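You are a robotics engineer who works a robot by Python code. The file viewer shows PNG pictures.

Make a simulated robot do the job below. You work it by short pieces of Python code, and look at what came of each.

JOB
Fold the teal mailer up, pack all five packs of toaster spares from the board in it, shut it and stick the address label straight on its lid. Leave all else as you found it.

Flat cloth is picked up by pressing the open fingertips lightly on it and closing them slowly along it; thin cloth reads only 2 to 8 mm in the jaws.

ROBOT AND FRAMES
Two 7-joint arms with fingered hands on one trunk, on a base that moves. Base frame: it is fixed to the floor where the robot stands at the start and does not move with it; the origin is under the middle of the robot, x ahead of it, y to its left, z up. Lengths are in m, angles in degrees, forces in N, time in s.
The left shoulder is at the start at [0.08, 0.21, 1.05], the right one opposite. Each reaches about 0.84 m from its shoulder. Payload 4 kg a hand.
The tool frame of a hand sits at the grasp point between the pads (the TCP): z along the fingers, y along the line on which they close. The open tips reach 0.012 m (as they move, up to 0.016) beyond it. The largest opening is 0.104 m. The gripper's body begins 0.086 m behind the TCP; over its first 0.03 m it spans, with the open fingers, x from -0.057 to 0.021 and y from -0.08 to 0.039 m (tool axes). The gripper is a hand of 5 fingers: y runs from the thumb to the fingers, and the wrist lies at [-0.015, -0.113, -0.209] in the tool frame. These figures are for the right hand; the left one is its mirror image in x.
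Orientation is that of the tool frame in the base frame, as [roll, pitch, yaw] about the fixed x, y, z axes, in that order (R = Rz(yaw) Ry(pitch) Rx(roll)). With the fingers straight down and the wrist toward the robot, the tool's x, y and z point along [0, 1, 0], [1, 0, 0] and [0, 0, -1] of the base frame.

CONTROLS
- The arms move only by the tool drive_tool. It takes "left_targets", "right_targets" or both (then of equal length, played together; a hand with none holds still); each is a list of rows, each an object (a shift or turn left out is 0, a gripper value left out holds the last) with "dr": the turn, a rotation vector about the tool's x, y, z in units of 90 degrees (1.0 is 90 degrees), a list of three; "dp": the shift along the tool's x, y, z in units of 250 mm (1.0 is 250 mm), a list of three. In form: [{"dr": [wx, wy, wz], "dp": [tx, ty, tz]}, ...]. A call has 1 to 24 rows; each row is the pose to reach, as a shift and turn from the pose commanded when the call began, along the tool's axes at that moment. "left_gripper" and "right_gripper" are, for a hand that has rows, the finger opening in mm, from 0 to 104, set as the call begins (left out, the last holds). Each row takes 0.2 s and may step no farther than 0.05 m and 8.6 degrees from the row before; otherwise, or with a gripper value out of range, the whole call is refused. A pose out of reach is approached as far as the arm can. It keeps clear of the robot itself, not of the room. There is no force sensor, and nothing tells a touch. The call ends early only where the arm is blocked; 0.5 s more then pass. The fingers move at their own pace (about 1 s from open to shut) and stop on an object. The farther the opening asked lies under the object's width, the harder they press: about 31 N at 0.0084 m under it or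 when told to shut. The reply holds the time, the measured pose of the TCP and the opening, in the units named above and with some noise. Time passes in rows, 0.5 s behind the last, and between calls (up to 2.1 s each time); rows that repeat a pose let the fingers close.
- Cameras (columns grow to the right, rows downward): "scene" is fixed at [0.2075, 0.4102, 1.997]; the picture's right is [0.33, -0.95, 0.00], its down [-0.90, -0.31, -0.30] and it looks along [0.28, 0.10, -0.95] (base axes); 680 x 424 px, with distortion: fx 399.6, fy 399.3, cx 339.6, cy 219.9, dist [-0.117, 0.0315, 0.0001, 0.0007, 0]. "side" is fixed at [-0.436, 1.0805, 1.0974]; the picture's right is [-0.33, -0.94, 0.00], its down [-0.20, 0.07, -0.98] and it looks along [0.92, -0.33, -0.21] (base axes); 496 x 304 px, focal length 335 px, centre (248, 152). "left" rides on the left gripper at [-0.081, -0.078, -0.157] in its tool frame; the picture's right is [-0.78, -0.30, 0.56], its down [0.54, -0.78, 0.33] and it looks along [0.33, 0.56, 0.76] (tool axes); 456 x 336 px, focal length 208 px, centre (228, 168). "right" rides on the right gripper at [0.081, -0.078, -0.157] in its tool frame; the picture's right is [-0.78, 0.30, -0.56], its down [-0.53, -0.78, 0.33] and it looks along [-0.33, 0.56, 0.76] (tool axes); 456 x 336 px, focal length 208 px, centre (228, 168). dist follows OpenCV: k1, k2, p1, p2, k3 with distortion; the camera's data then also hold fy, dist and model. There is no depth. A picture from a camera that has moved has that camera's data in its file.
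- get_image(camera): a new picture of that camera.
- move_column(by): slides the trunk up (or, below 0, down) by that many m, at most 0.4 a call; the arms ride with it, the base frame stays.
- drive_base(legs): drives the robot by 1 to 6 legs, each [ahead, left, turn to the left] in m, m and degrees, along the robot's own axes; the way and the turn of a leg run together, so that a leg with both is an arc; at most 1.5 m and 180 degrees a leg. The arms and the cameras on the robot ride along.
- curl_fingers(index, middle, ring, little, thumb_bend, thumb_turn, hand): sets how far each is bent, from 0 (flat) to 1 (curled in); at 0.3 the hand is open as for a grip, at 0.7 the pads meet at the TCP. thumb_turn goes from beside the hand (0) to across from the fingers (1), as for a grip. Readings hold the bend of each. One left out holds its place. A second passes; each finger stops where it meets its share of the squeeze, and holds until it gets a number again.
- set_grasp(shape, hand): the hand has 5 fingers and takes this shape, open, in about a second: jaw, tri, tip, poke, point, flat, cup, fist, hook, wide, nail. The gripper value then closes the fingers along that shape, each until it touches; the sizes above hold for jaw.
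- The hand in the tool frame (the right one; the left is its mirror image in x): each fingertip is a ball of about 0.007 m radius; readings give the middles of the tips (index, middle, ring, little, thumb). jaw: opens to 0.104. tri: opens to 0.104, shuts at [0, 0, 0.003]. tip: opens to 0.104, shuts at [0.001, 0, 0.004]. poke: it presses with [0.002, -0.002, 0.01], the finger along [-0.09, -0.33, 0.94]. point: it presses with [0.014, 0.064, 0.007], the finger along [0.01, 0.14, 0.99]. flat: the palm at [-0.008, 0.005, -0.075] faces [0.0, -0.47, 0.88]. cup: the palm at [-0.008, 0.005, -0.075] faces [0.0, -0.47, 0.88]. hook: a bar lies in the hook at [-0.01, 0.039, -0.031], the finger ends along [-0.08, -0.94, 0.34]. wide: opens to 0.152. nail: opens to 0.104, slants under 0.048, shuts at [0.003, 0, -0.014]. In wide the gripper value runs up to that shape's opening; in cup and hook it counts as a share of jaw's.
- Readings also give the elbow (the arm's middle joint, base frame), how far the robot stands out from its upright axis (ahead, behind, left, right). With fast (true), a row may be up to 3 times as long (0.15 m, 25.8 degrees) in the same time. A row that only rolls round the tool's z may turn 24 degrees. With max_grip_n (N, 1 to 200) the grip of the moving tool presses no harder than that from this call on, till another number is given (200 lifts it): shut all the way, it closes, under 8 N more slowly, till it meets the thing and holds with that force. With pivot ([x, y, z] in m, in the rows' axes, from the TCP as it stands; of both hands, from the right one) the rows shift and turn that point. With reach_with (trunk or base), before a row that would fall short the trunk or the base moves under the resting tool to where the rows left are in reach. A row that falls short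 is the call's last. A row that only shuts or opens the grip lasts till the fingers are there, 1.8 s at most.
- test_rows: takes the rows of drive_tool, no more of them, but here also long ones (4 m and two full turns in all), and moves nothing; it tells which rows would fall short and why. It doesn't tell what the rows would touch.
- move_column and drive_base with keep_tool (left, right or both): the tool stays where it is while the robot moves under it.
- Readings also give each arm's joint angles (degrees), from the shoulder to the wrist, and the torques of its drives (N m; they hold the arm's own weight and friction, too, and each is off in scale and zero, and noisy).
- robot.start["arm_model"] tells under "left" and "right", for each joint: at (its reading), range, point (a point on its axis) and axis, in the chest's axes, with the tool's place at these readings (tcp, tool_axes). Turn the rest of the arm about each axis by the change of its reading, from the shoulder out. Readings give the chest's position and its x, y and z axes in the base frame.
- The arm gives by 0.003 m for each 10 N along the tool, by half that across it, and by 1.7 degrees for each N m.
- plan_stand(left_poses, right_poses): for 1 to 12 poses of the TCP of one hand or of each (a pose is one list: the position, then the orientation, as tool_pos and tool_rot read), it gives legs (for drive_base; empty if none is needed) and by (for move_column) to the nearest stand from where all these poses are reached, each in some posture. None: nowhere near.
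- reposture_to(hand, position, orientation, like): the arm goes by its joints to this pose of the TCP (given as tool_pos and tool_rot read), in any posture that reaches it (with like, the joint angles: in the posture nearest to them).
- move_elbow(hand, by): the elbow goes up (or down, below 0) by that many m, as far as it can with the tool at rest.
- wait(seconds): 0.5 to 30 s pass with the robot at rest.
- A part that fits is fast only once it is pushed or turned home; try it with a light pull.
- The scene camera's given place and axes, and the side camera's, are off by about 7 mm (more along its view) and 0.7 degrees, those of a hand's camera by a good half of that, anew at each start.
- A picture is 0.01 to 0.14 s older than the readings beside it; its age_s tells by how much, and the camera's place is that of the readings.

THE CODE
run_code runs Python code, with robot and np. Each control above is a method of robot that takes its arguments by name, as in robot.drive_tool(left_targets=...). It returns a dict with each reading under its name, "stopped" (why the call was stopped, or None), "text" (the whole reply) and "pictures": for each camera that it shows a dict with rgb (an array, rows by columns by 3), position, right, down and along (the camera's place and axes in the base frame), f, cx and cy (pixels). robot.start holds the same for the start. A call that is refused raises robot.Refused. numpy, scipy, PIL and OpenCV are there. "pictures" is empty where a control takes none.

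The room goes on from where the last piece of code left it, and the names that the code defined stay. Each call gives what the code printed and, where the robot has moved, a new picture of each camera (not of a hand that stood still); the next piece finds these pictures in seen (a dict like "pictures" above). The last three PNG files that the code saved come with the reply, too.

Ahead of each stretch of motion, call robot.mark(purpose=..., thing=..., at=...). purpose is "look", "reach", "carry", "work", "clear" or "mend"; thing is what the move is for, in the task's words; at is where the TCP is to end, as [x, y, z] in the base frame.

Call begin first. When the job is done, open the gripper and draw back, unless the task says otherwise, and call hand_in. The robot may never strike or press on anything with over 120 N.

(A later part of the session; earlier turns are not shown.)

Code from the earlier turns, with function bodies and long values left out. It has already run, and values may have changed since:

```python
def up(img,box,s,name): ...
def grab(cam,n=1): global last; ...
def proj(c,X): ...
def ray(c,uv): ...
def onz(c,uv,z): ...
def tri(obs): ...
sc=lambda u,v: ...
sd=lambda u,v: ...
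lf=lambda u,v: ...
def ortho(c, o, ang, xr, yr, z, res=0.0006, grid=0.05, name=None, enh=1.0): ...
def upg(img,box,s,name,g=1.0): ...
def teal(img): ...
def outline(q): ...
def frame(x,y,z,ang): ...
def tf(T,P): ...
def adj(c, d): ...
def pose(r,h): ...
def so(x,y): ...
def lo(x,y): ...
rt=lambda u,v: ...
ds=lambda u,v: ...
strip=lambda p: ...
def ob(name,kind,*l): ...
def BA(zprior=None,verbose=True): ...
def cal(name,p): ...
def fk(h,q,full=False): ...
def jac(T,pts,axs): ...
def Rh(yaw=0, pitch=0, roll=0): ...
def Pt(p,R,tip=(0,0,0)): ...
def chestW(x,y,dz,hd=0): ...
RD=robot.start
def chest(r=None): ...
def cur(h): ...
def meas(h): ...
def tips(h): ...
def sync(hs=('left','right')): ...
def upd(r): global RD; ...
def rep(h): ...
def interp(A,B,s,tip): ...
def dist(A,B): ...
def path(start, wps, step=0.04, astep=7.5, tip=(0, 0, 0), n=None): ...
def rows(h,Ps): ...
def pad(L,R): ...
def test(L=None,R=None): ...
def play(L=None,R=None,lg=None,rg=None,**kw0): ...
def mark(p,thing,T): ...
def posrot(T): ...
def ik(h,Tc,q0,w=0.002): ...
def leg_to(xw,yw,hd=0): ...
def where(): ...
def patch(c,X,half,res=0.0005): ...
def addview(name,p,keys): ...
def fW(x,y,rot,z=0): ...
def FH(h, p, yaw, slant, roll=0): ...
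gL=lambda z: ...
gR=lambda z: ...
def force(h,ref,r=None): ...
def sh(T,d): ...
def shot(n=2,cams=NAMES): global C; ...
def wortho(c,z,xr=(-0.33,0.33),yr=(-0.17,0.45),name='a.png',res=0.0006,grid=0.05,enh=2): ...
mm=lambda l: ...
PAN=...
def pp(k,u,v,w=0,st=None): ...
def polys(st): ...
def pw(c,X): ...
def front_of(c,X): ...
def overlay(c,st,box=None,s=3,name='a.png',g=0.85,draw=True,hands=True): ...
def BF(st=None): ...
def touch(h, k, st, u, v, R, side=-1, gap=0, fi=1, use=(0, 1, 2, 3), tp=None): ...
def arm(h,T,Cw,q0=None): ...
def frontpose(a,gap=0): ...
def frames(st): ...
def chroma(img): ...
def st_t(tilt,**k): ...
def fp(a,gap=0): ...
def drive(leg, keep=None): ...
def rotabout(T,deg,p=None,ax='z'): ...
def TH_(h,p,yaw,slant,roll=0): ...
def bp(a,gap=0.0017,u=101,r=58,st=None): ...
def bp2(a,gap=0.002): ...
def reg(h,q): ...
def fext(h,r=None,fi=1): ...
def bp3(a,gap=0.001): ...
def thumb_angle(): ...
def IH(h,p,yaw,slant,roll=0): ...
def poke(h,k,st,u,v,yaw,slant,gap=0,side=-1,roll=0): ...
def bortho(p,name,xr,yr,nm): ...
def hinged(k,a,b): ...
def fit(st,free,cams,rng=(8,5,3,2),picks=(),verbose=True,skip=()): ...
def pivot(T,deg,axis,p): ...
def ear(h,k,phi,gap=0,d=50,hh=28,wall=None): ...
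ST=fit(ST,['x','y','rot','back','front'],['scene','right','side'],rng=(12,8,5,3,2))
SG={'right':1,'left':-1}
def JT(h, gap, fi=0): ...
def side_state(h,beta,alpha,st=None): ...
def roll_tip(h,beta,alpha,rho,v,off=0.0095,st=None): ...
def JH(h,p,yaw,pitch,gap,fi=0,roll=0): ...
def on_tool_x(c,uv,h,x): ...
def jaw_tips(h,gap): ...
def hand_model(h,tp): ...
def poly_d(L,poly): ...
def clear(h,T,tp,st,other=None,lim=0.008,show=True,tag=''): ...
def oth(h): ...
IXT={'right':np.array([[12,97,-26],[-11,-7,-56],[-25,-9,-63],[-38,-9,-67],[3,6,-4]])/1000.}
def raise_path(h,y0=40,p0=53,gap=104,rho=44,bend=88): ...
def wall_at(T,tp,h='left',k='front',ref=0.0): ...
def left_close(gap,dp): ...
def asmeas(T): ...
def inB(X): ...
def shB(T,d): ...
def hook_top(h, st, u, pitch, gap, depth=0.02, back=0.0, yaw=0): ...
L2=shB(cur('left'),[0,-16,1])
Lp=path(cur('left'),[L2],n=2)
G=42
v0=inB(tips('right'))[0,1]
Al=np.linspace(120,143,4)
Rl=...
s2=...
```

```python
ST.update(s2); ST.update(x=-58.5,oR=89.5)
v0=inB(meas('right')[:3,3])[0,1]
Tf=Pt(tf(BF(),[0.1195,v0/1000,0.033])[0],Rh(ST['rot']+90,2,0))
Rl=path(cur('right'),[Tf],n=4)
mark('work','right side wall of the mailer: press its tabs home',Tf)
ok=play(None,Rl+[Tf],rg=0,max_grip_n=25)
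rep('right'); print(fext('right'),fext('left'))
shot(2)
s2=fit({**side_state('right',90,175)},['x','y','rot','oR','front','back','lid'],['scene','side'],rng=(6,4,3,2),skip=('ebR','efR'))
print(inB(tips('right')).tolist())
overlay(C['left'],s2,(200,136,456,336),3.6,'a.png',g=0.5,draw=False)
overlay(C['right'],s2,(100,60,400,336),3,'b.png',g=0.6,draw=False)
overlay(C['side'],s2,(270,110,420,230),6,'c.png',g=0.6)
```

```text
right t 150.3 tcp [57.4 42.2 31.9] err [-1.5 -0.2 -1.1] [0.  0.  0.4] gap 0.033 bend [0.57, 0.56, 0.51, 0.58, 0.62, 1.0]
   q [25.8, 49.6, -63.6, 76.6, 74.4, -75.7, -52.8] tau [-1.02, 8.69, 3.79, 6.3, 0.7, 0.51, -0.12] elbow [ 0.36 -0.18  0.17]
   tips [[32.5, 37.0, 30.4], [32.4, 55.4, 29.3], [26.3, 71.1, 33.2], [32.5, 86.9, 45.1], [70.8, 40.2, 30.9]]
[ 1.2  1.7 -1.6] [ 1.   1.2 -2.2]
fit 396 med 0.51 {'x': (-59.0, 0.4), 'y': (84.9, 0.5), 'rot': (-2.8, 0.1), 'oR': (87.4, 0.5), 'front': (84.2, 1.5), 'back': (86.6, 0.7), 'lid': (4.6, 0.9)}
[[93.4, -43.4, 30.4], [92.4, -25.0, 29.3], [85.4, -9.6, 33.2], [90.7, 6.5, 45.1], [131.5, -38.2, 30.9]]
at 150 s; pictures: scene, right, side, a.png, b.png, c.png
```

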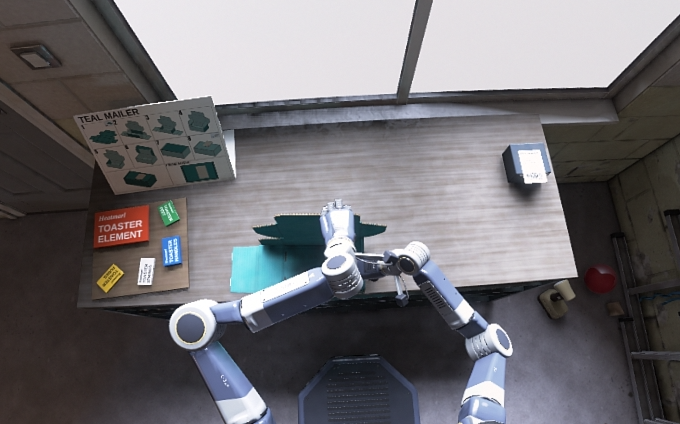

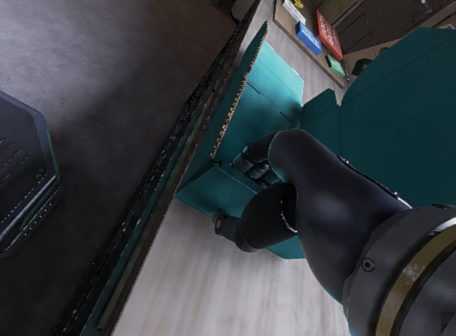

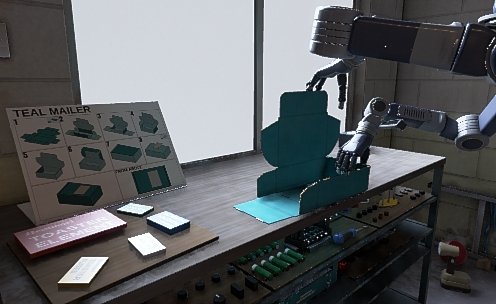

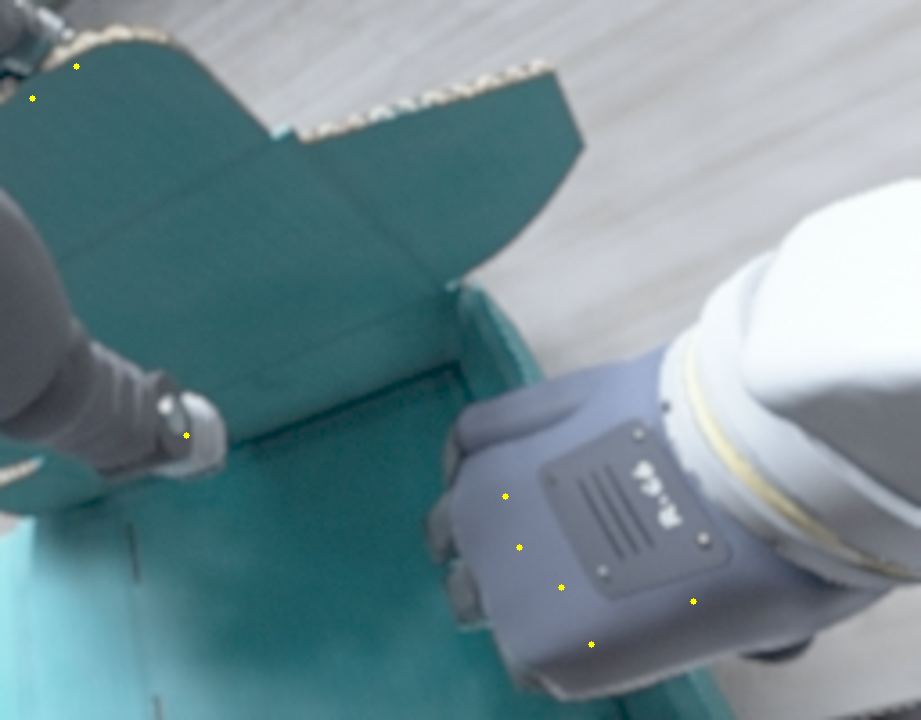

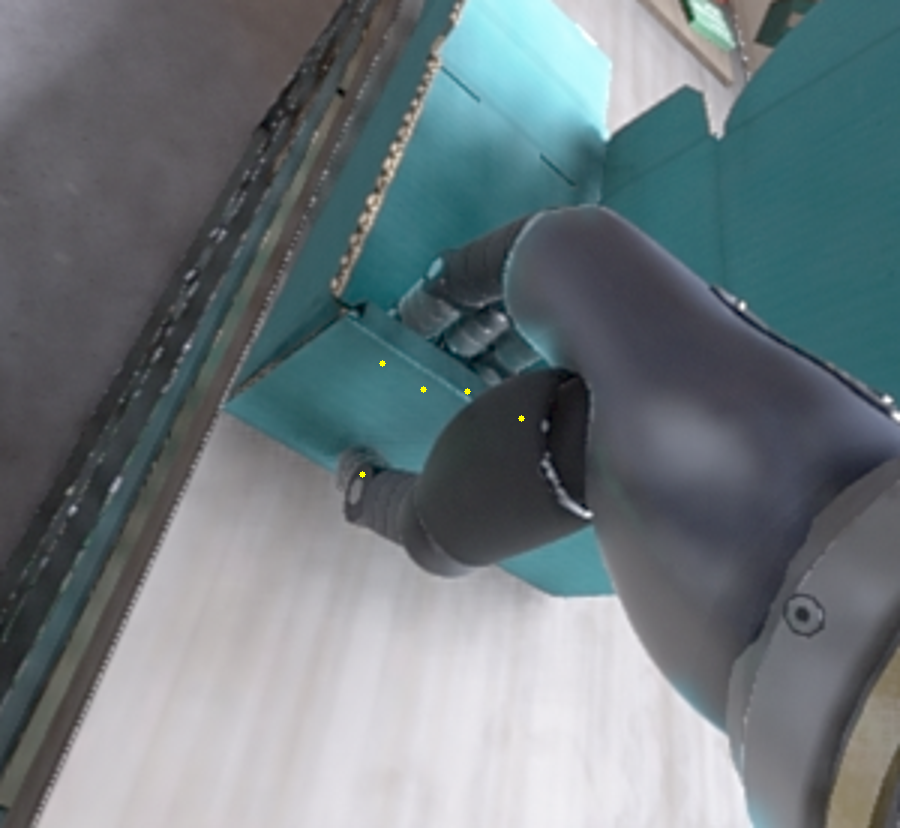

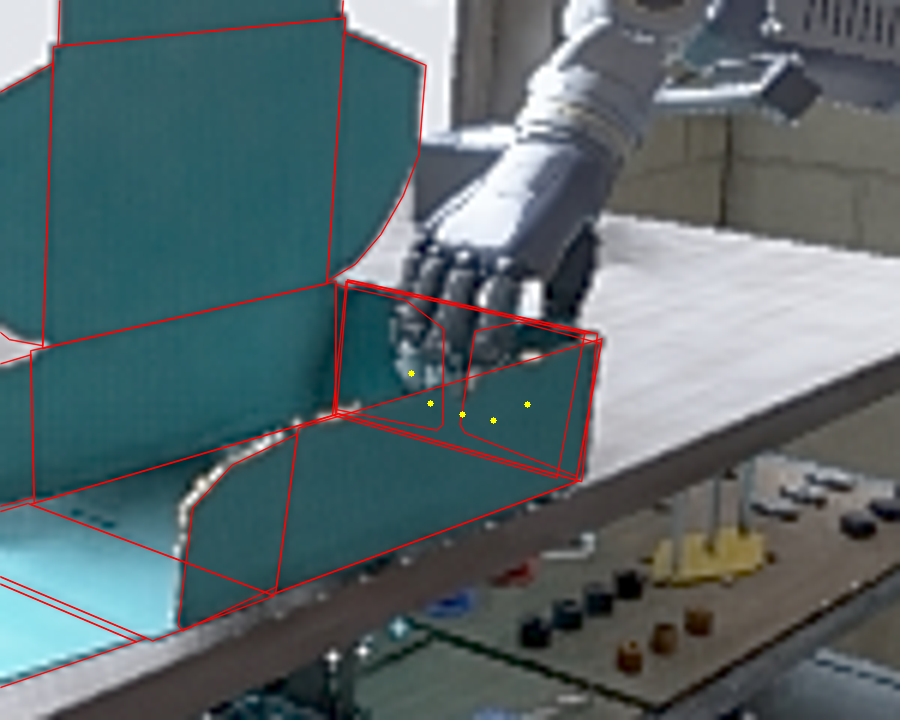

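```python
shot(3)
overlay(C['left'],s2,(260,180,400,320),6.5,'a.png',g=0.45,draw=False)
overlay(C['right'],s2,(150,100,320,270),5.3,'b.png',g=0.55,draw=False)
overlay(C['side'],s2,(300,135,390,205),10,'c.png',g=0.5,draw=False)
```

```text
at 150 s; pictures: a.png, b.png, c.png
```

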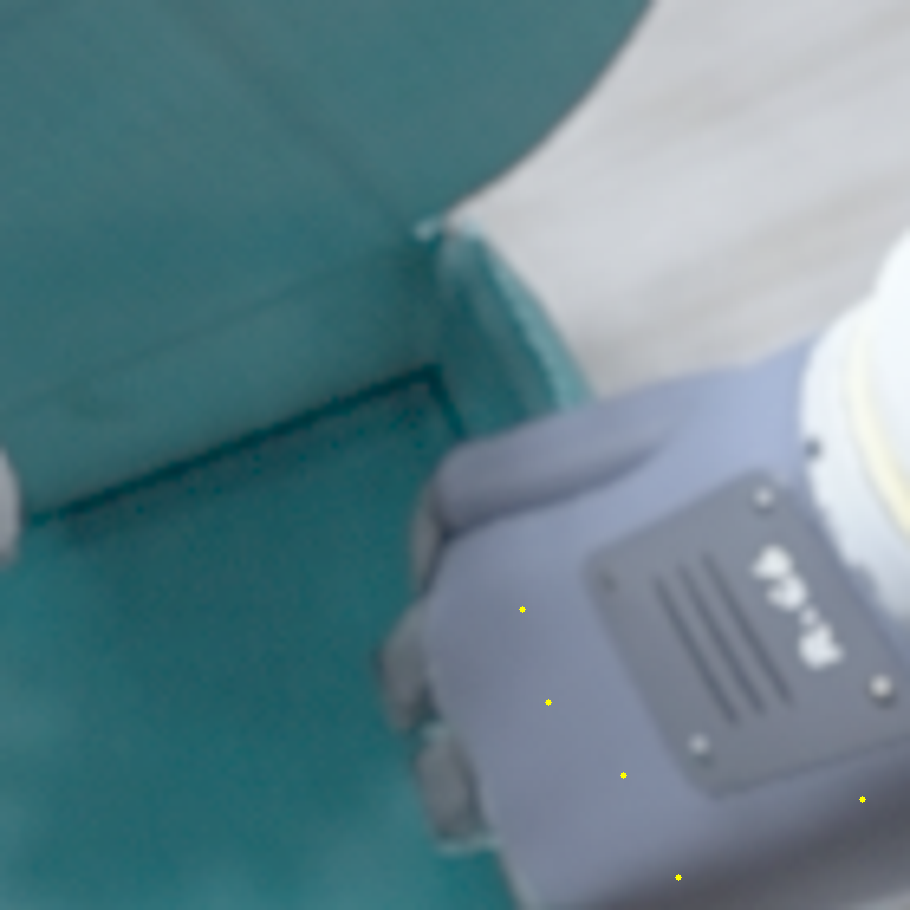

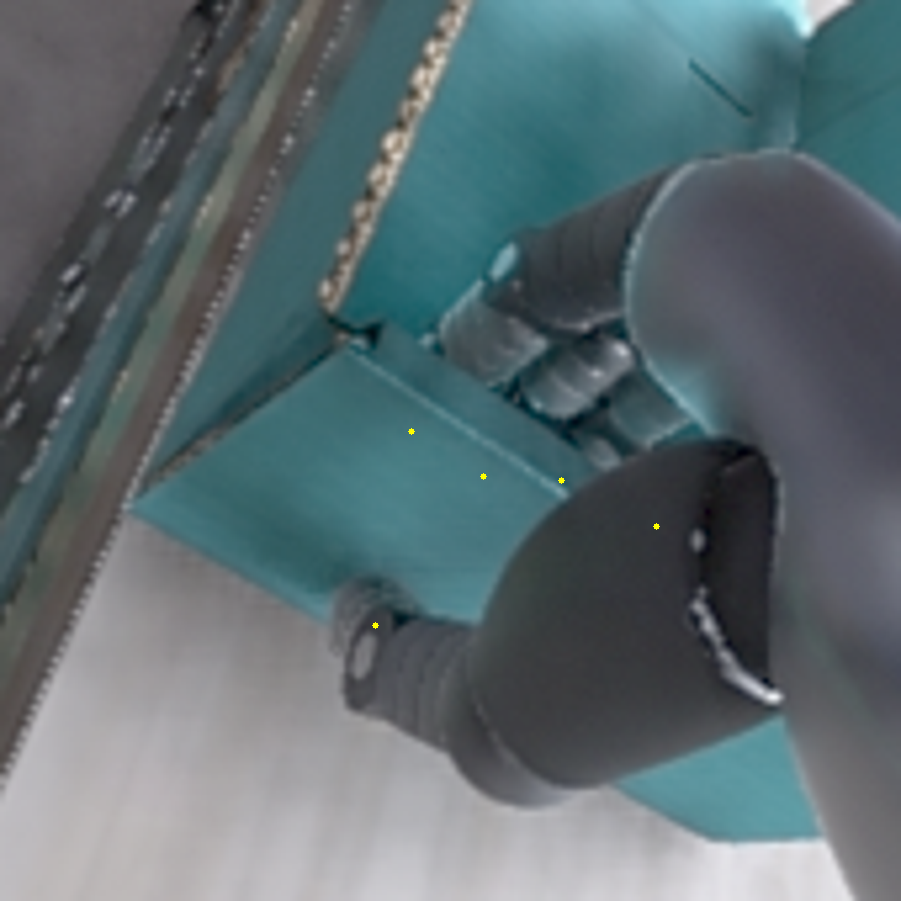

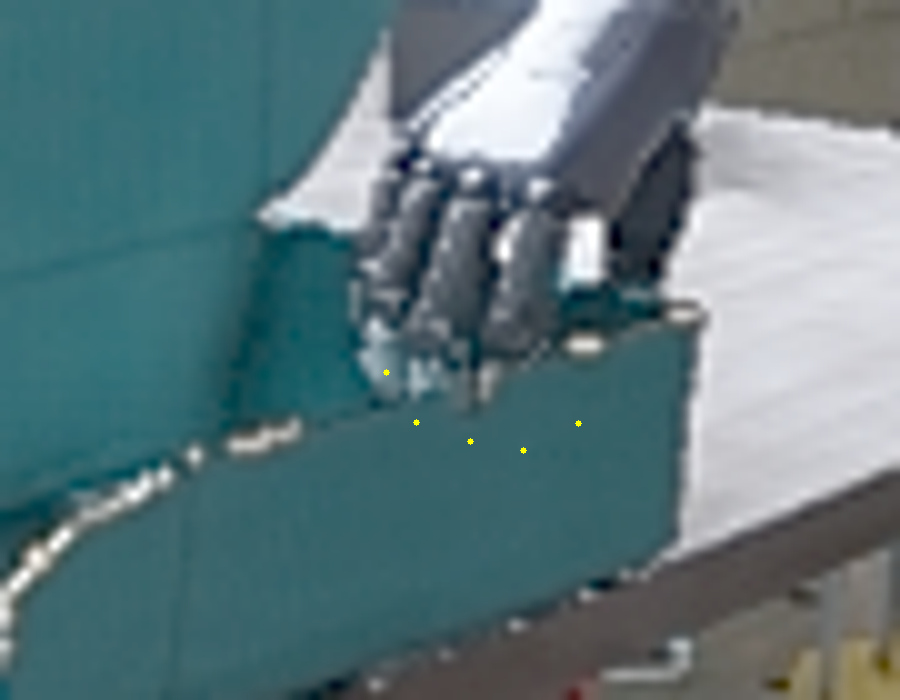

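```python
mark('work','right side wall of the mailer: press its tabs home',cur('right'))
upd(robot.curl_fingers(index=0.8,middle=0.8,ring=0.8,thumb_bend=0.75,hand='right'))
rep('right'); print(fext('right'),fext('left')); print(inB(tips('right')).tolist())
shot(3)
overlay(C['left'],s2,(260,180,400,320),6.5,'a.png',g=0.45,draw=False)
overlay(C['right'],s2,(150,100,320,270),5.3,'b.png',g=0.55,draw=False)
overlay(C['side'],s2,(300,135,390,205),10,'c.png',g=0.5,draw=False)
```

```text
right t 151.6 tcp [57.2 42.1 31.9] err [-1.7 -0.3 -1.1] [-0.1 -0.2  0.6] gap 0.0072 bend [0.63, 0.62, 0.67, 0.59, 0.73, 1.0]
   q [25.7, 49.7, -63.6, 76.5, 74.5, -75.9, -52.9] tau [-0.22, 8.38, 4.21, 6.08, 0.61, 0.64, -0.07] elbow [ 0.36 -0.18  0.17]
   tips [[38.8, 34.7, 30.3], [40.3, 54.4, 27.8], [44.7, 71.9, 34.6], [36.5, 86.0, 44.4], [60.1, 40.9, 30.0]]
[ 0.7  1.1 -1.5] [ 1.6  2.4 -3.1]
[[99.8, -45.4, 30.3], [100.3, -25.6, 27.8], [103.8, -7.9, 34.6], [94.9, 5.8, 44.4], [120.8, -38.1, 30.0]]
at 152 s; pictures: scene, right, side, a.png, b.png, c.png
```

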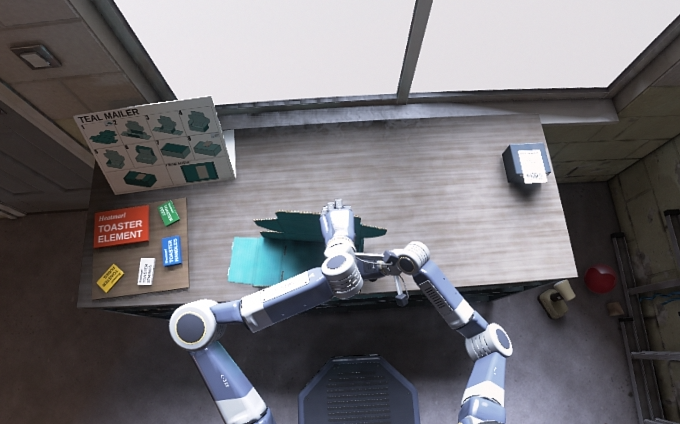

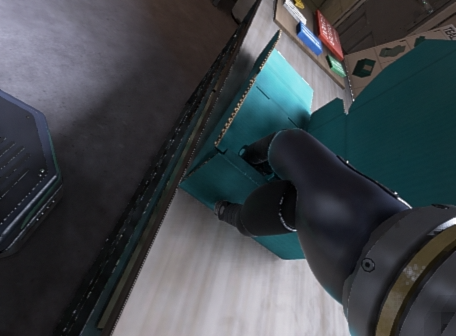

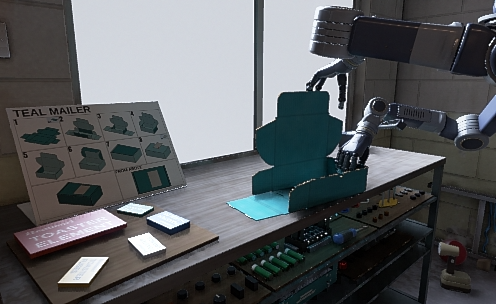

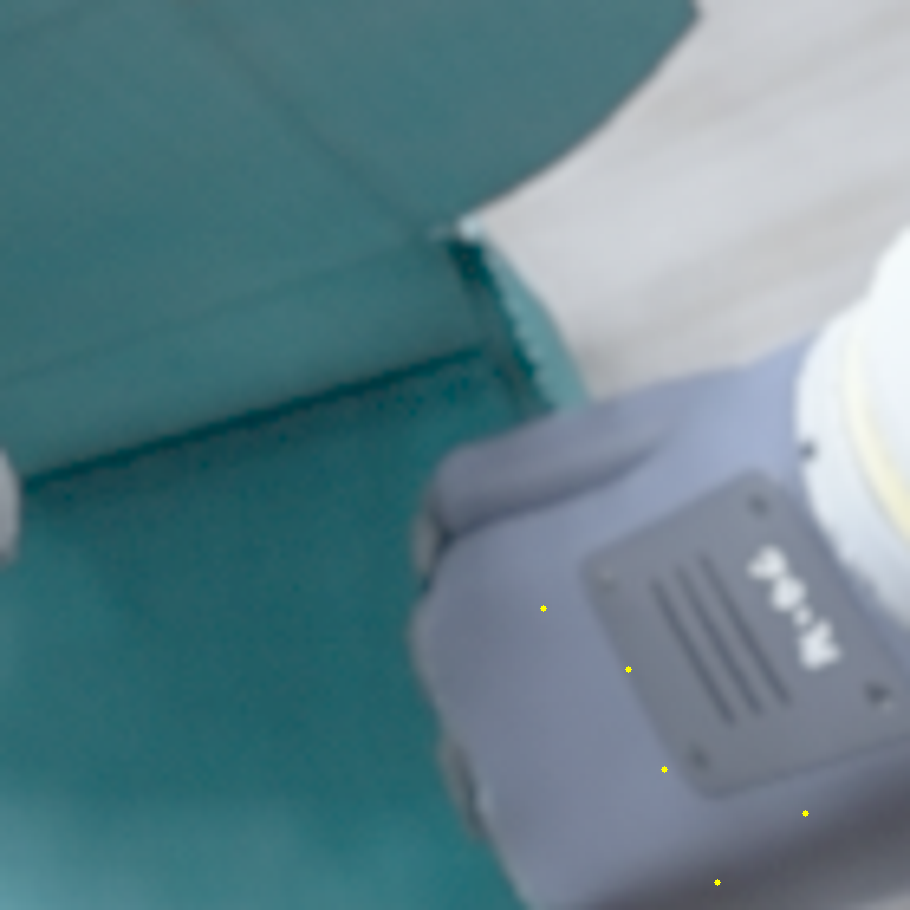

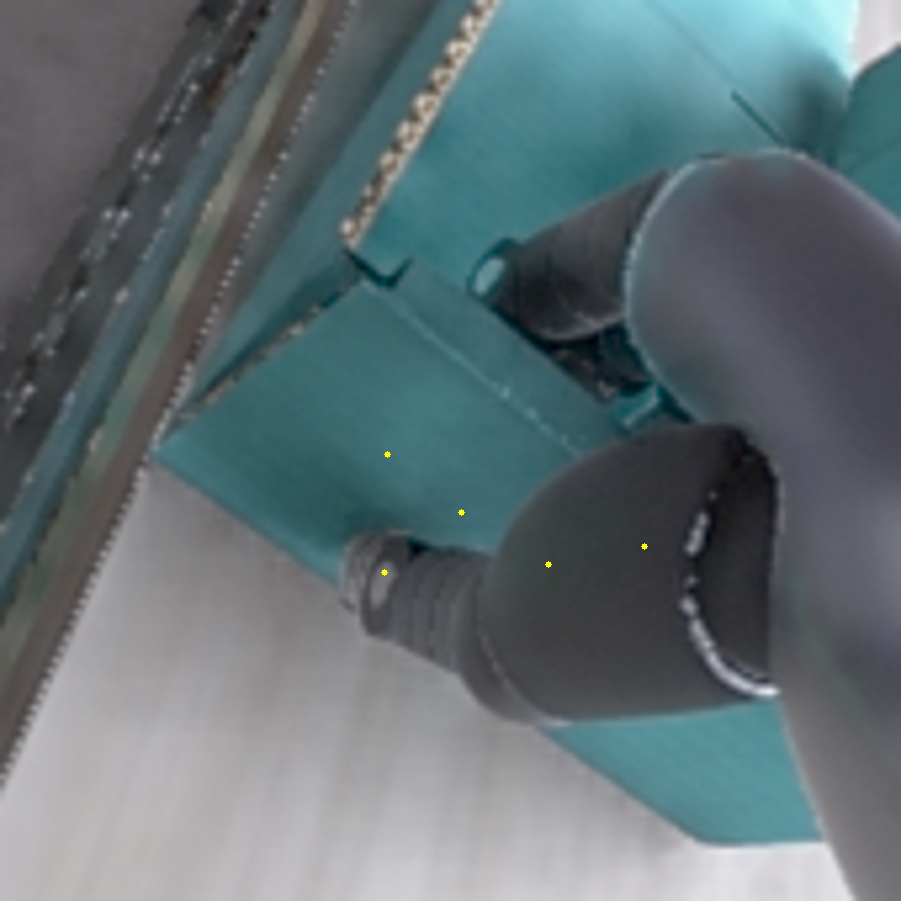

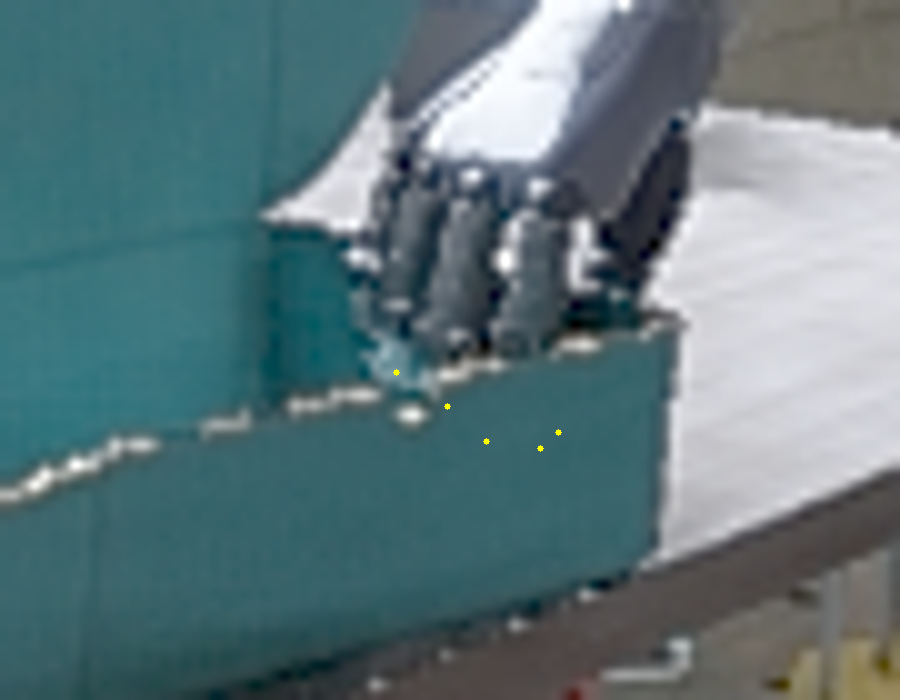

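```python
s2={**ST,'oR':90,'sR':90,'iR':90,'ebR':90,'efR':90,'front':85,'back':86,'roll':4,'z':8,'rot':-5.5,'x':-68,'y':92,'oL':-1}
s2=fit(s2,['x','y','rot','roll','z','tilt','front','back','lid','oL'],['scene','side','right'],rng=(10,8,6,4,3,2),skip=('ebR','efR'))
overlay(C['scene'],s2,(220,190,440,320),4,'a.png',g=0.8)
overlay(C['right'],s2,(0,0,456,336),2,'b.png',g=0.6)
overlay(C['side'],s2,(210,60,420,240),4.4,'c.png',g=0.7)
```

```text
fit 562 med 0.49 {'x': (-64.2, 0.3), 'y': (93.8, 0.2), 'rot': (-8.0, 0.1), 'roll': (-0.1, 0.1), 'z': (-0.8, 0.3), 'tilt': (0.2, 0.2), 'front': (86.2, 0.2), 'back': (86.4, 0.4), 'lid': (5.9, 0.5), 'oL': (0.7, 0.2)}
at 152 s; pictures: a.png, b.png, c.png
```

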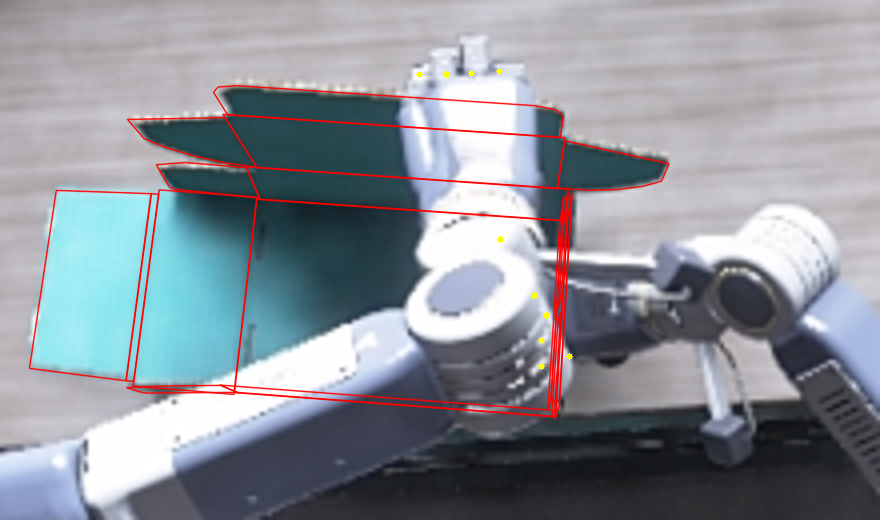

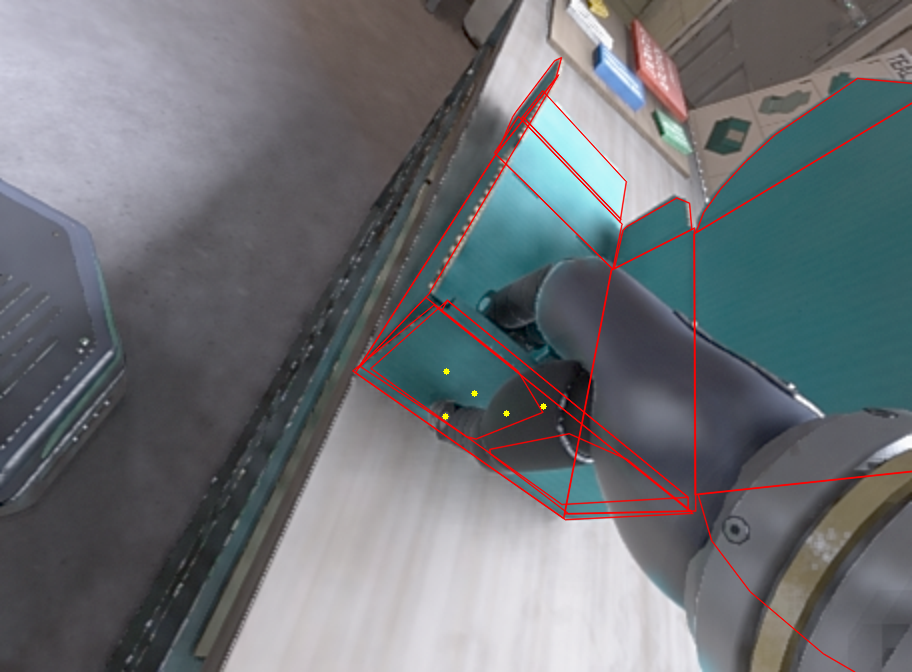

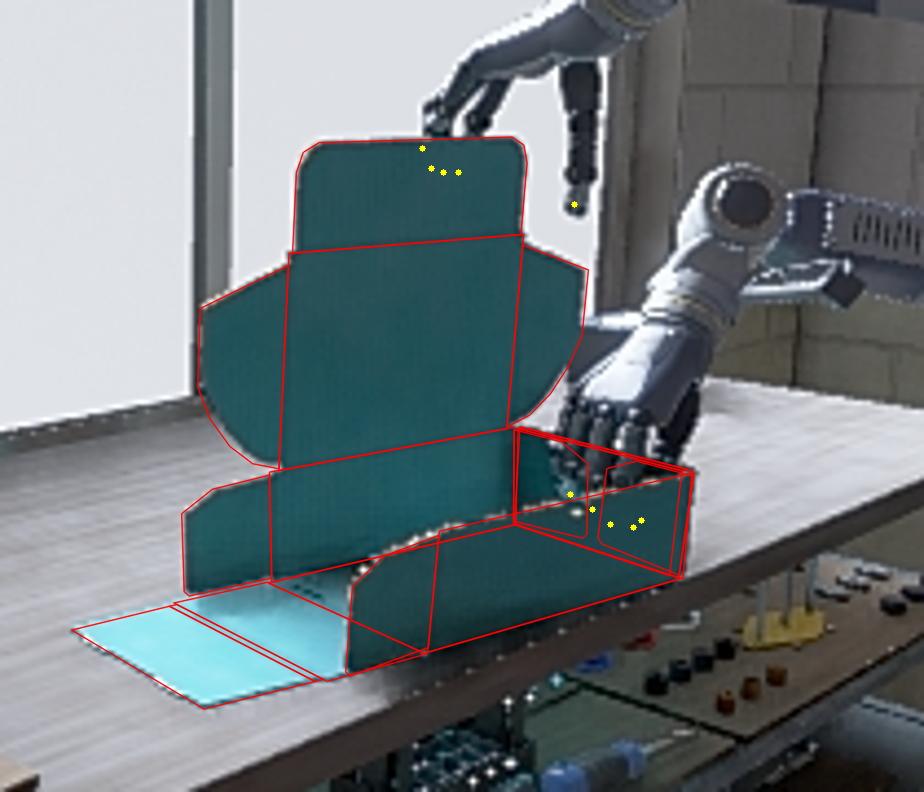

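```python
ST.update(s2); ST.update(roll=0,z=0,tilt=0,oL=0)
SN={**ST,'x':-60,'y':72,'rot':10,'back':84.5,'front':85,'lid':1}
def ear_pt(h,k,phi,d,hh,off,st):
    s=SG[h]; return pp(k,s*(120.2+d),(76.7+hh)*(1 if k[1]=='b' else -1),-off,{**st,k:phi})
def fit_touch(h,T,tp,st,k,gap=0,only=None):
    # slide the hand along the panel's outer normal till it just touches
    n=-frames(st)[k][:3,2]; S,N=hand_model(h,tp); Fi=np.linalg.inv(frames(st)[k]); L=tf(Fi@T,S[:,:3]); r=S[:,3]
    L0=L.copy(); L0[:,2]=0; e=poly_d(L0,PAN[k][2]); m=(e<r)&(L[:,2]<0.03)
    need=(L[m,2]+np.sqrt(r[m]**2-e[m]**2)+0.0011); j=need.argmax()
    return sh(T,n*(need[j]+gap)),N[m][j]
def back_ear(h,phi,st,gap=0):
    k='eb'+('R' if h=='right' else 'L'); yaw=np.interp(phi,[0,70,110,165],[88,88,68,35]); pit=np.interp(phi,[0,90,165],[32,30,22])
    T=Pt(ear_pt(h,k,phi,np.interp(phi,[0,90,165],[48,56,56]),np.interp(phi,[0,90,165],[36,40,48]),8.5,st),Rh(st['rot']+SG[h]*yaw,pit,0),JT(h,0,0))
    if phi>110: T=Pt(ear_pt(h,k,phi,np.interp(phi,[110,165],[56,60]),np.interp(phi,[110,165],[42,48]),8.5,st),T[:3,:3],JT(h,0,0))
    return fit_touch(h,T,jaw_tips(h,0),{**st,k:phi},k,gap)
def front_ear(h,phi,st,gap=0,g=0):
    k='ef'+('R' if h=='right' else 'L'); yaw=np.interp(phi,[0,90,165],[45,60,70]); pit=np.interp(phi,[0,90,165],[20,15,5])
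    T=Pt(ear_pt(h,k,phi,52,np.interp(phi,[0,90,165],[40,42,45]),8.5,st),Rh(st['rot']+SG[h]*yaw,pit,0),JT(h,g,0))
    return fit_touch(h,T,jaw_tips(h,g),{**st,k:phi},k,gap)
PINR=Pt(tf(BF(SN),[0.089,-0.02,0.008])[0],Rh(SN['rot']+90,0,0))
clear('right',PINR,jaw_tips('right',104),SN,lim=0.02,tag='pin')
for xs,ys in((-0.16,-0.43),):
    Cw=chestW(xs,ys,0.083,0); q=arm('right',PINR,Cw,RD['right_joint angles']); q=RD['left_joint angles']
    for phi in(-3,30,60,90,120,145,163):
        T,nm=back_ear('left',phi,SN); print(phi,nm,end=' '); clear('left',T,jaw_tips('left',0),{**SN,'ebL':phi},('right',PINR,jaw_tips('right',104)),lim=0.015); q=arm('left',T,Cw,q)
    for phi in(-5,30,60,90,120,145,163):
        T,nm=front_ear('left',phi,SN); print(phi,nm,end=' '); clear('left',T,jaw_tips('left',0),{**SN,'ebL':86,'efL':phi},('right',PINR,jaw_tips('right',104)),lim=0.015); q=arm('left',T,Cw,q)
```

```text
pin base:-7(i3) efR:-1(t1) ebR:18(palm) oR:-7(t1) sR:-7(t1) iR:-2(t1) table:-6(i3)
right [ 44.  61. -78.  64.  95. -83. -86.] 0.0 elbow [ 0.25 -0.18  0.22] wrist [0.14 0.1  0.22]
-3 i1  ebL:-0(i1)
left [ 33.  47. -52.  51. 105. -72. -88.] 0.0 elbow [-0.5  -0.18  0.16] wrist [-0.46  0.11  0.15]
30 i1  ebL:0(i1) wL:11(m1)
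left [ 39.  43. -56.  61. 102. -71. -84.] 0.0 elbow [-0.51 -0.21  0.15] wrist [-0.46  0.09  0.16]
60 i1  ebL:-0(i1) wL:5(r1)
left [ 43.  40. -59.  69.  99. -70. -79.] 0.0 elbow [-0.51 -0.23  0.14] wrist [-0.44  0.06  0.16]
90 m1  ebL:-0(m1) wL:4(l1)
left [ 48.  30. -61.  84.  84. -62. -66.] 0.0 elbow [-0.48 -0.27  0.11] wrist [-0.41  0.01  0.17]
120 m1  ebL:-0(m1) wL:11(l1)
left [ 46.  18. -60.  97.  55. -54. -42.] 0.0 elbow [-0.44 -0.31  0.09] wrist [-0.35 -0.04  0.19]
145 m2  back:13(l2) lid:13(l1) ebL:0(m2) wL:12(l1)
left [ 36.  15. -61. 102.  24. -48. -11.] 0.0 elbow [-0.42 -0.3   0.08] wrist [-0.29 -0.06  0.2 ]
163 r2  back:8(r2) lid:6(r1) ebL:-0(r2) wL:7(l1)
left [ 26.  20. -61. 100.   3. -52.  17.] 0.0 elbow [-0.42 -0.28  0.09] wrist [-0.24 -0.07  0.2 ]
-5 r2  efL:-2(r1)
left [ 25. -34. -27. 129.  25. -55. -50.] 0.0 elbow [-0.3  -0.52  0.13] wrist [-0.33 -0.23  0.19]
30 m1  efL:-0(m1)
left [ 45. -21. -38. 124.  31. -72. -53.] 0.0 elbow [-0.29 -0.45  0.1 ] wrist [-0.36 -0.17  0.2 ]
60 m1  efL:-1(m1)
left [ 51.  -3. -51. 116.  34. -74. -43.] 0.0 elbow [-0.35 -0.38  0.07] wrist [-0.36 -0.12  0.21]
90 i2  efL:0(i2) ebL:5(m1)
left [ 49.  13. -62. 109.  40. -70. -31.] 0.0 elbow [-0.43 -0.33  0.08] wrist [-0.34 -0.08  0.22]
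120 i2  efL:-0(i2) ebL:-7(l2)
left [ 41.  28. -68. 104.  43. -67. -19.] 0.0 elbow [-0.47 -0.26  0.1 ] wrist [-0.3  -0.05  0.23]
145 i2  efL:-0(i2) ebL:11(l3)
left [ 35.  34. -70. 102.  43. -67. -12.] 0.0 elbow [-0.48 -0.23  0.12] wrist [-0.27 -0.05  0.24]
163 i2  front:7(t2) efL:-0(i2)
left [ 31.  37. -72. 102.  44. -68.  -9.] 0.0 elbow [-0.48 -0.21  0.13] wrist [-0.25 -0.05  0.25]
at 152 s; pictures: none, as the robot has not moved
```

```python
def ear2(h,k,phi,st,gap=0):
    s=SG[h]; back=k[1]=='b'
    yaw=np.interp(phi,[0,70,165],[88,86,48] if back else [48,62,100])
    sl=np.interp(phi,[0,90,165],[44,46,56] if back else [46,54,62])
    hh=np.interp(phi,[0,90,165],[32,36,46] if back else [34,42,48])
    return poke(h,k,{**st,k:phi},s*(120.2+52),(76.7+hh)*(1 if back else -1),s*yaw,sl,gap)
PINR=Pt(tf(BF(SN),[0.095,-0.02,0.014])[0],Rh(SN['rot']+90,0,0))
clear('right',PINR,jaw_tips('right',104),SN,lim=0.02,tag='pin')
Cw=chestW(-0.16,-0.43,0.083,0); q=RD['left_joint angles']; O=('right',PINR,jaw_tips('right',104))
for phi in(-3,30,60,90,120,145,163):
    T=ear2('left','ebL',phi,SN); print(phi,end=' '); clear('left',T,IXT['left'],{**SN,'ebL':phi},O,lim=0.02); q=arm('left',T,Cw,q)
for phi in(-5,30,60,90,120,145,163):
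    T=ear2('left','efL',phi,SN); print(phi,end=' '); clear('left',T,IXT['left'],{**SN,'ebL':86,'efL':phi},O,lim=0.02); q=arm('left',T,Cw,q)
_st=dict(ST); ST.update(SN)
Lr,Bs=raise_path('left')
for T in (sh(Lr[0],[-0.02,-0.045,-0.024]),Lr[0],Lr[5],Lr[-1]): q=arm('left',T,Cw,q)
print(np.round(tf(Lr[0],jaw_tips('left',104))*1000).tolist())
ST.update(_st)
```

```text
pin base:-1(i3) efR:7(t1) ebR:20(palm) oR:2(t1) sR:2(t1) iR:6(t1) table:0(i3)
-3  ebL:-4(i2)
left [ 35.  67. -76.  63.  80. -79. -55.] 0.0 elbow [-0.54 -0.14  0.25] wrist [-0.4   0.13  0.27]
30  ebL:0(i3)
left [ 39.  66. -79.  72.  80. -78. -48.] 0.0 elbow [-0.56 -0.15  0.25] wrist [-0.39  0.1   0.27]
60  ebL:1(i3)
left [ 40.  67. -81.  78.  78. -78. -41.] 0.0 elbow [-0.56 -0.15  0.25] wrist [-0.37  0.08  0.28]
90  ebL:1(i3)
left [ 39.  66. -83.  86.  73. -77. -25.] 0.0 elbow [-0.56 -0.15  0.25] wrist [-0.34  0.05  0.28]
120  ebL:1(i3) wL:15(palm)
left [ 33.  70. -85.  88.  70. -79.  -3.] 0.0 elbow [-0.54 -0.13  0.27] wrist [-0.29  0.04  0.29]
145  ebL:1(i3) wL:13(palm)
left [ 26.  73. -86.  85.  71. -81.  12.] 0.0 elbow [-0.51 -0.1   0.29] wrist [-0.25  0.04  0.3 ]
163  back:16(i3) ebL:1(i3) wL:7(palm)
left [ 21.  75. -86.  80.  72. -82.  20.] 0.0 elbow [-0.49 -0.09  0.3 ] wrist [-0.23  0.05  0.31]
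-5  efL:1(i3)
left [  58.   65. -108.  127.   49.  -76.   35.] 0.0 elbow [-0.61 -0.22  0.25] wrist [-0.32 -0.15  0.27]
30  efL:1(i3)
left [  55.   68. -100.  118.   60.  -77.   21.] 0.0 elbow [-0.61 -0.21  0.26] wrist [-0.33 -0.1   0.28]
60  efL:1(i3)
left [ 47.  71. -95. 109.  68. -79.  13.] 0.0 elbow [-0.59 -0.17  0.28] wrist [-0.32 -0.05  0.29]
90  efL:1(i3)
left [ 38.  74. -91.  99.  74. -80.   1.] 0.0 elbow [-0.56 -0.14  0.29] wrist [-0.29 -0.01  0.3 ]
120  efL:1(i3)
left [ 29.  77. -90.  90.  78. -83. -11.] 0.0 elbow [-0.53 -0.11  0.31] wrist [-0.25  0.02  0.31]
145  efL:1(i3)
left [ 22.  79. -90.  85.  81. -85. -19.] 0.0 elbow [-0.5  -0.09  0.32] wrist [-0.22  0.03  0.32]
163  front:16(i3) efL:1(i3)
left [ 18.  80. -90.  83.  82. -86. -24.] 0.0 elbow [-0.48 -0.08  0.32] wrist [-0.2   0.03  0.32]
left [  45.  -25.    8.   80.   97.  -86. -125.] 0.0 elbow [-0.26 -0.45  0.11] wrist [-0.47 -0.3  -0.05]
left [  52.  -25.   -4.   85.   94.  -79. -121.] 0.0 elbow [-0.25 -0.44  0.11] wrist [-0.45 -0.26 -0.02]
left [ 53. -15. -12.  97.  87. -90. -98.] 0.0 elbow [-0.29 -0.41  0.09] wrist [-0.49 -0.19  0.07]
left [ 57.  23. -58.  79. 109. -81. -89.] 0.0 elbow [-0.47 -0.31  0.09] wrist [-0.46 -0.01  0.12]
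[[-297.0, -33.0, -14.0], [-312.0, -24.0, -14.0], [-328.0, -18.0, -11.0], [-347.0, -21.0, -3.0], [-338.0, -92.0, -107.0]]
at 152 s; pictures: none, as the robot has not moved
```

```python
U1=shB(cur('left'),[0,22,14]); U2=shB(cur('left'),[-25,20,66])
mark('clear','lid of the mailer',U2)
play(path(cur('left'),[(U1,0.014),(U2,0.025)]))
mark('reach','left ears of the mailer',sh(U2,[-0.19,0,0]))
drive(leg_to(-0.16,-0.445,0),keep='right')
rep('right'); rep('left'); print(fext('right'))
shot(2)
s2=fit({**ST,'back':84,'lid':1},['x','y','rot','front','back','lid'],['scene','side','right'],rng=(8,6,4,3,2),skip=('ebR','efR'))
overlay(C['scene'],s2,(220,190,440,320),4,'a.png',g=0.8)
overlay(C['left'],s2,(0,0,456,336),2,'b.png',g=0.6)
overlay(C['side'],s2,(210,60,420,240),4.4,'c.png',g=0.7)
```

```text
robot in W [-0.1601 -0.4426  0.    ] hd -0.37 chest z 1.1312
right t 157.9 tcp [57.2 42.9 32.7] err [-1.7  0.5 -0.3] [-0.2  0.2  0.2] gap 0.0067 bend [0.63, 0.62, 0.7, 0.59, 0.72, 1.0]
   q [50.8, 49.5, -61.1, 74.6, 80.8, -91.3, -74.9] tau [-0.4, 8.89, 3.65, 5.85, 0.85, 0.09, -0.13] elbow [ 0.23 -0.24  0.17]
   tips [[38.9, 35.4, 30.6], [42.9, 54.6, 27.3], [47.6, 71.9, 37.6], [37.0, 87.1, 45.3], [60.1, 41.7, 30.8]]
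left t 157.9 tcp [-212.2  160.1  336. ] err [2.4 1.4 0.9] [-0.   0.1  0. ] gap 0.0893 bend [0.35, 0.36, 0.36, 0.36, 0.37, 0.98]
   q [22.1, 106.6, -77.1, 82.2, 63.2, -82.6, 62.2] tau [0.33, 12.99, 4.76, -2.25, -0.85, 0.4, 0.16] elbow [-0.5  -0.1   0.45]
   tips [[-207.0, 212.2, 341.1], [-224.2, 211.9, 341.3], [-240.0, 211.2, 344.9], [-255.7, 208.8, 361.7], [-211.9, 108.6, 324.3]]
[ 0.8  1.1 -1.8]
fit 519 med 0.51 {'x': (-56.4, 0.2), 'y': (112.2, 0.3), 'rot': (-13.5, 0.1), 'front': (81.2, 0.2), 'back': (91.5, 0.4), 'lid': (-0.3, 0.5)}
at 158 s; pictures: scene, left, side, a.png, b.png, c.png
```

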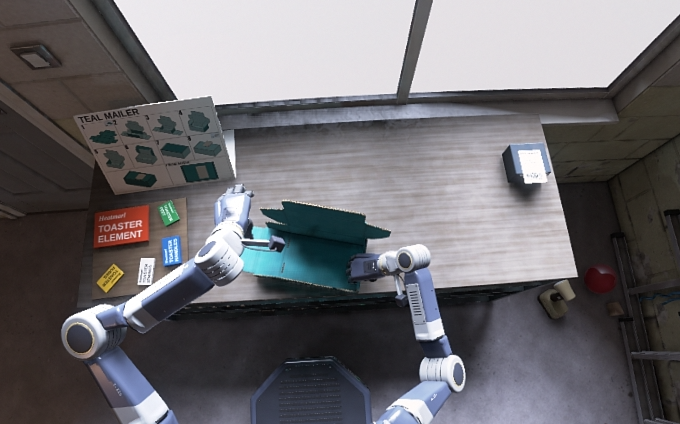

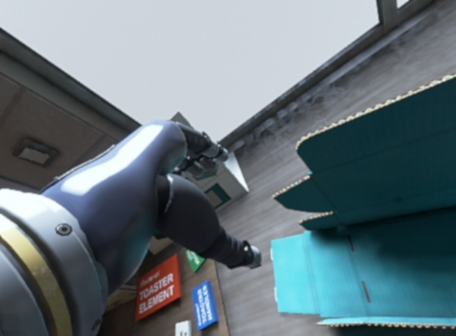

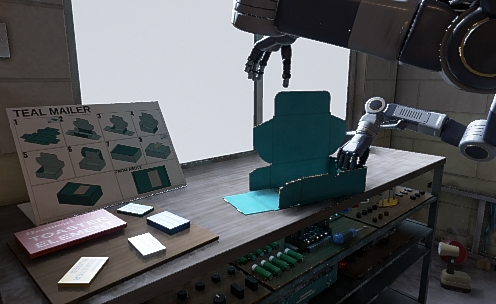

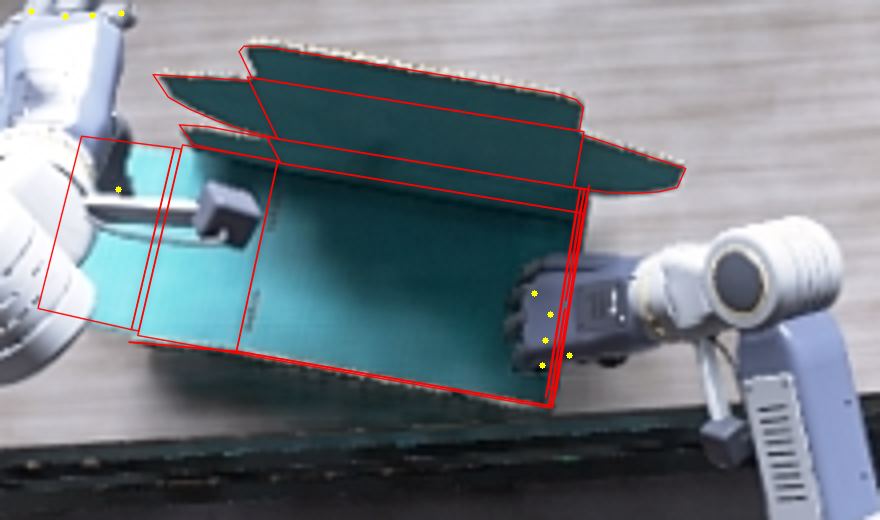

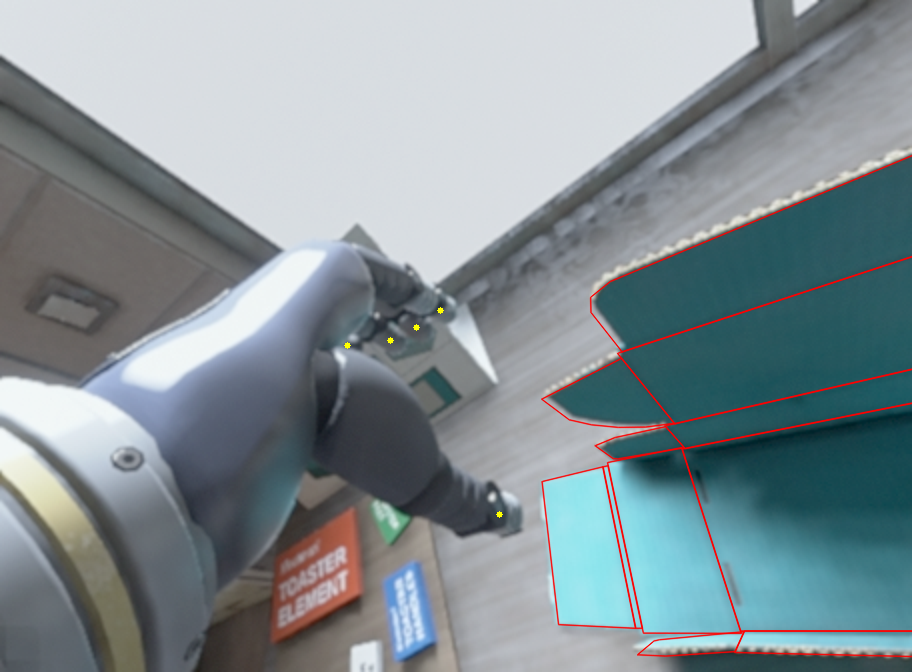

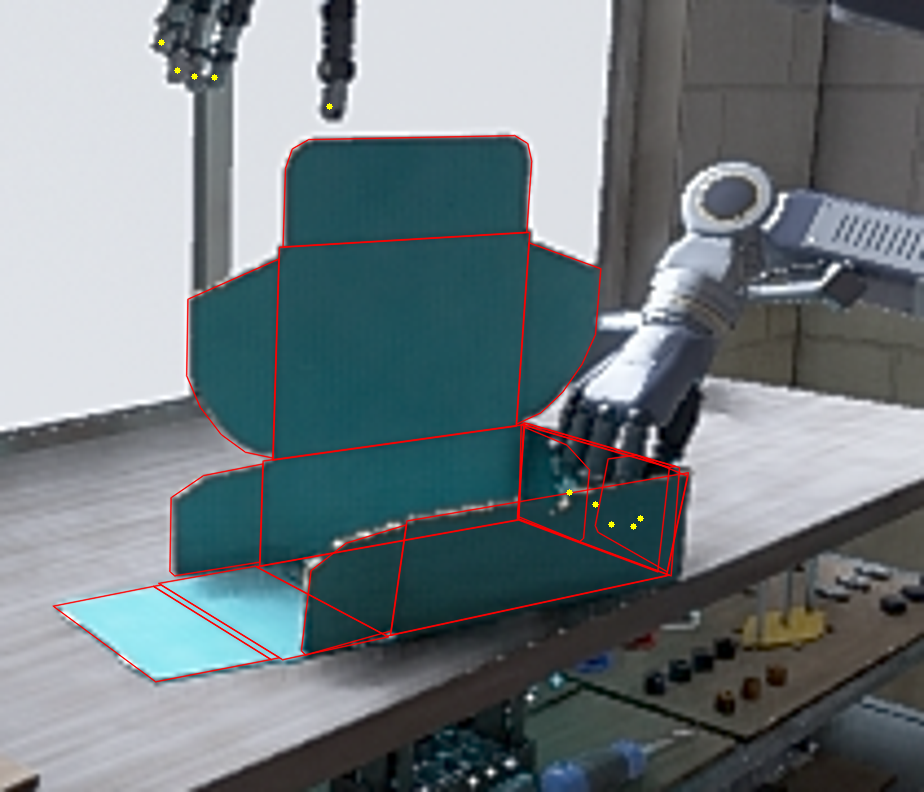

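```python
shot(2)
s2=fit({**s2,'y':106,'x':-57,'front':85.5,'back':86,'lid':1},['x','y','rot','front','back','lid'],['scene','side','left'],rng=(3,2,2),skip=('ebR','efR'))
overlay(C['right'],s2,(0,0,456,336),2,'a.png',g=0.6)
overlay(C['left'],s2,(228,60,456,336),3,'b.png',g=0.6)
overlay(C['side'],s2,(210,60,420,240),4.4,'c.png',g=0.7)
```

```text
fit 422 med 0.42 {'x': (-53.3, 0.3), 'y': (111.1, 0.3), 'rot': (-13.3, 0.1), 'front': (83.2, 0.3), 'back': (91.5, 0.5), 'lid': (-1.6, 0.7)}
at 158 s; pictures: a.png, b.png, c.png
```

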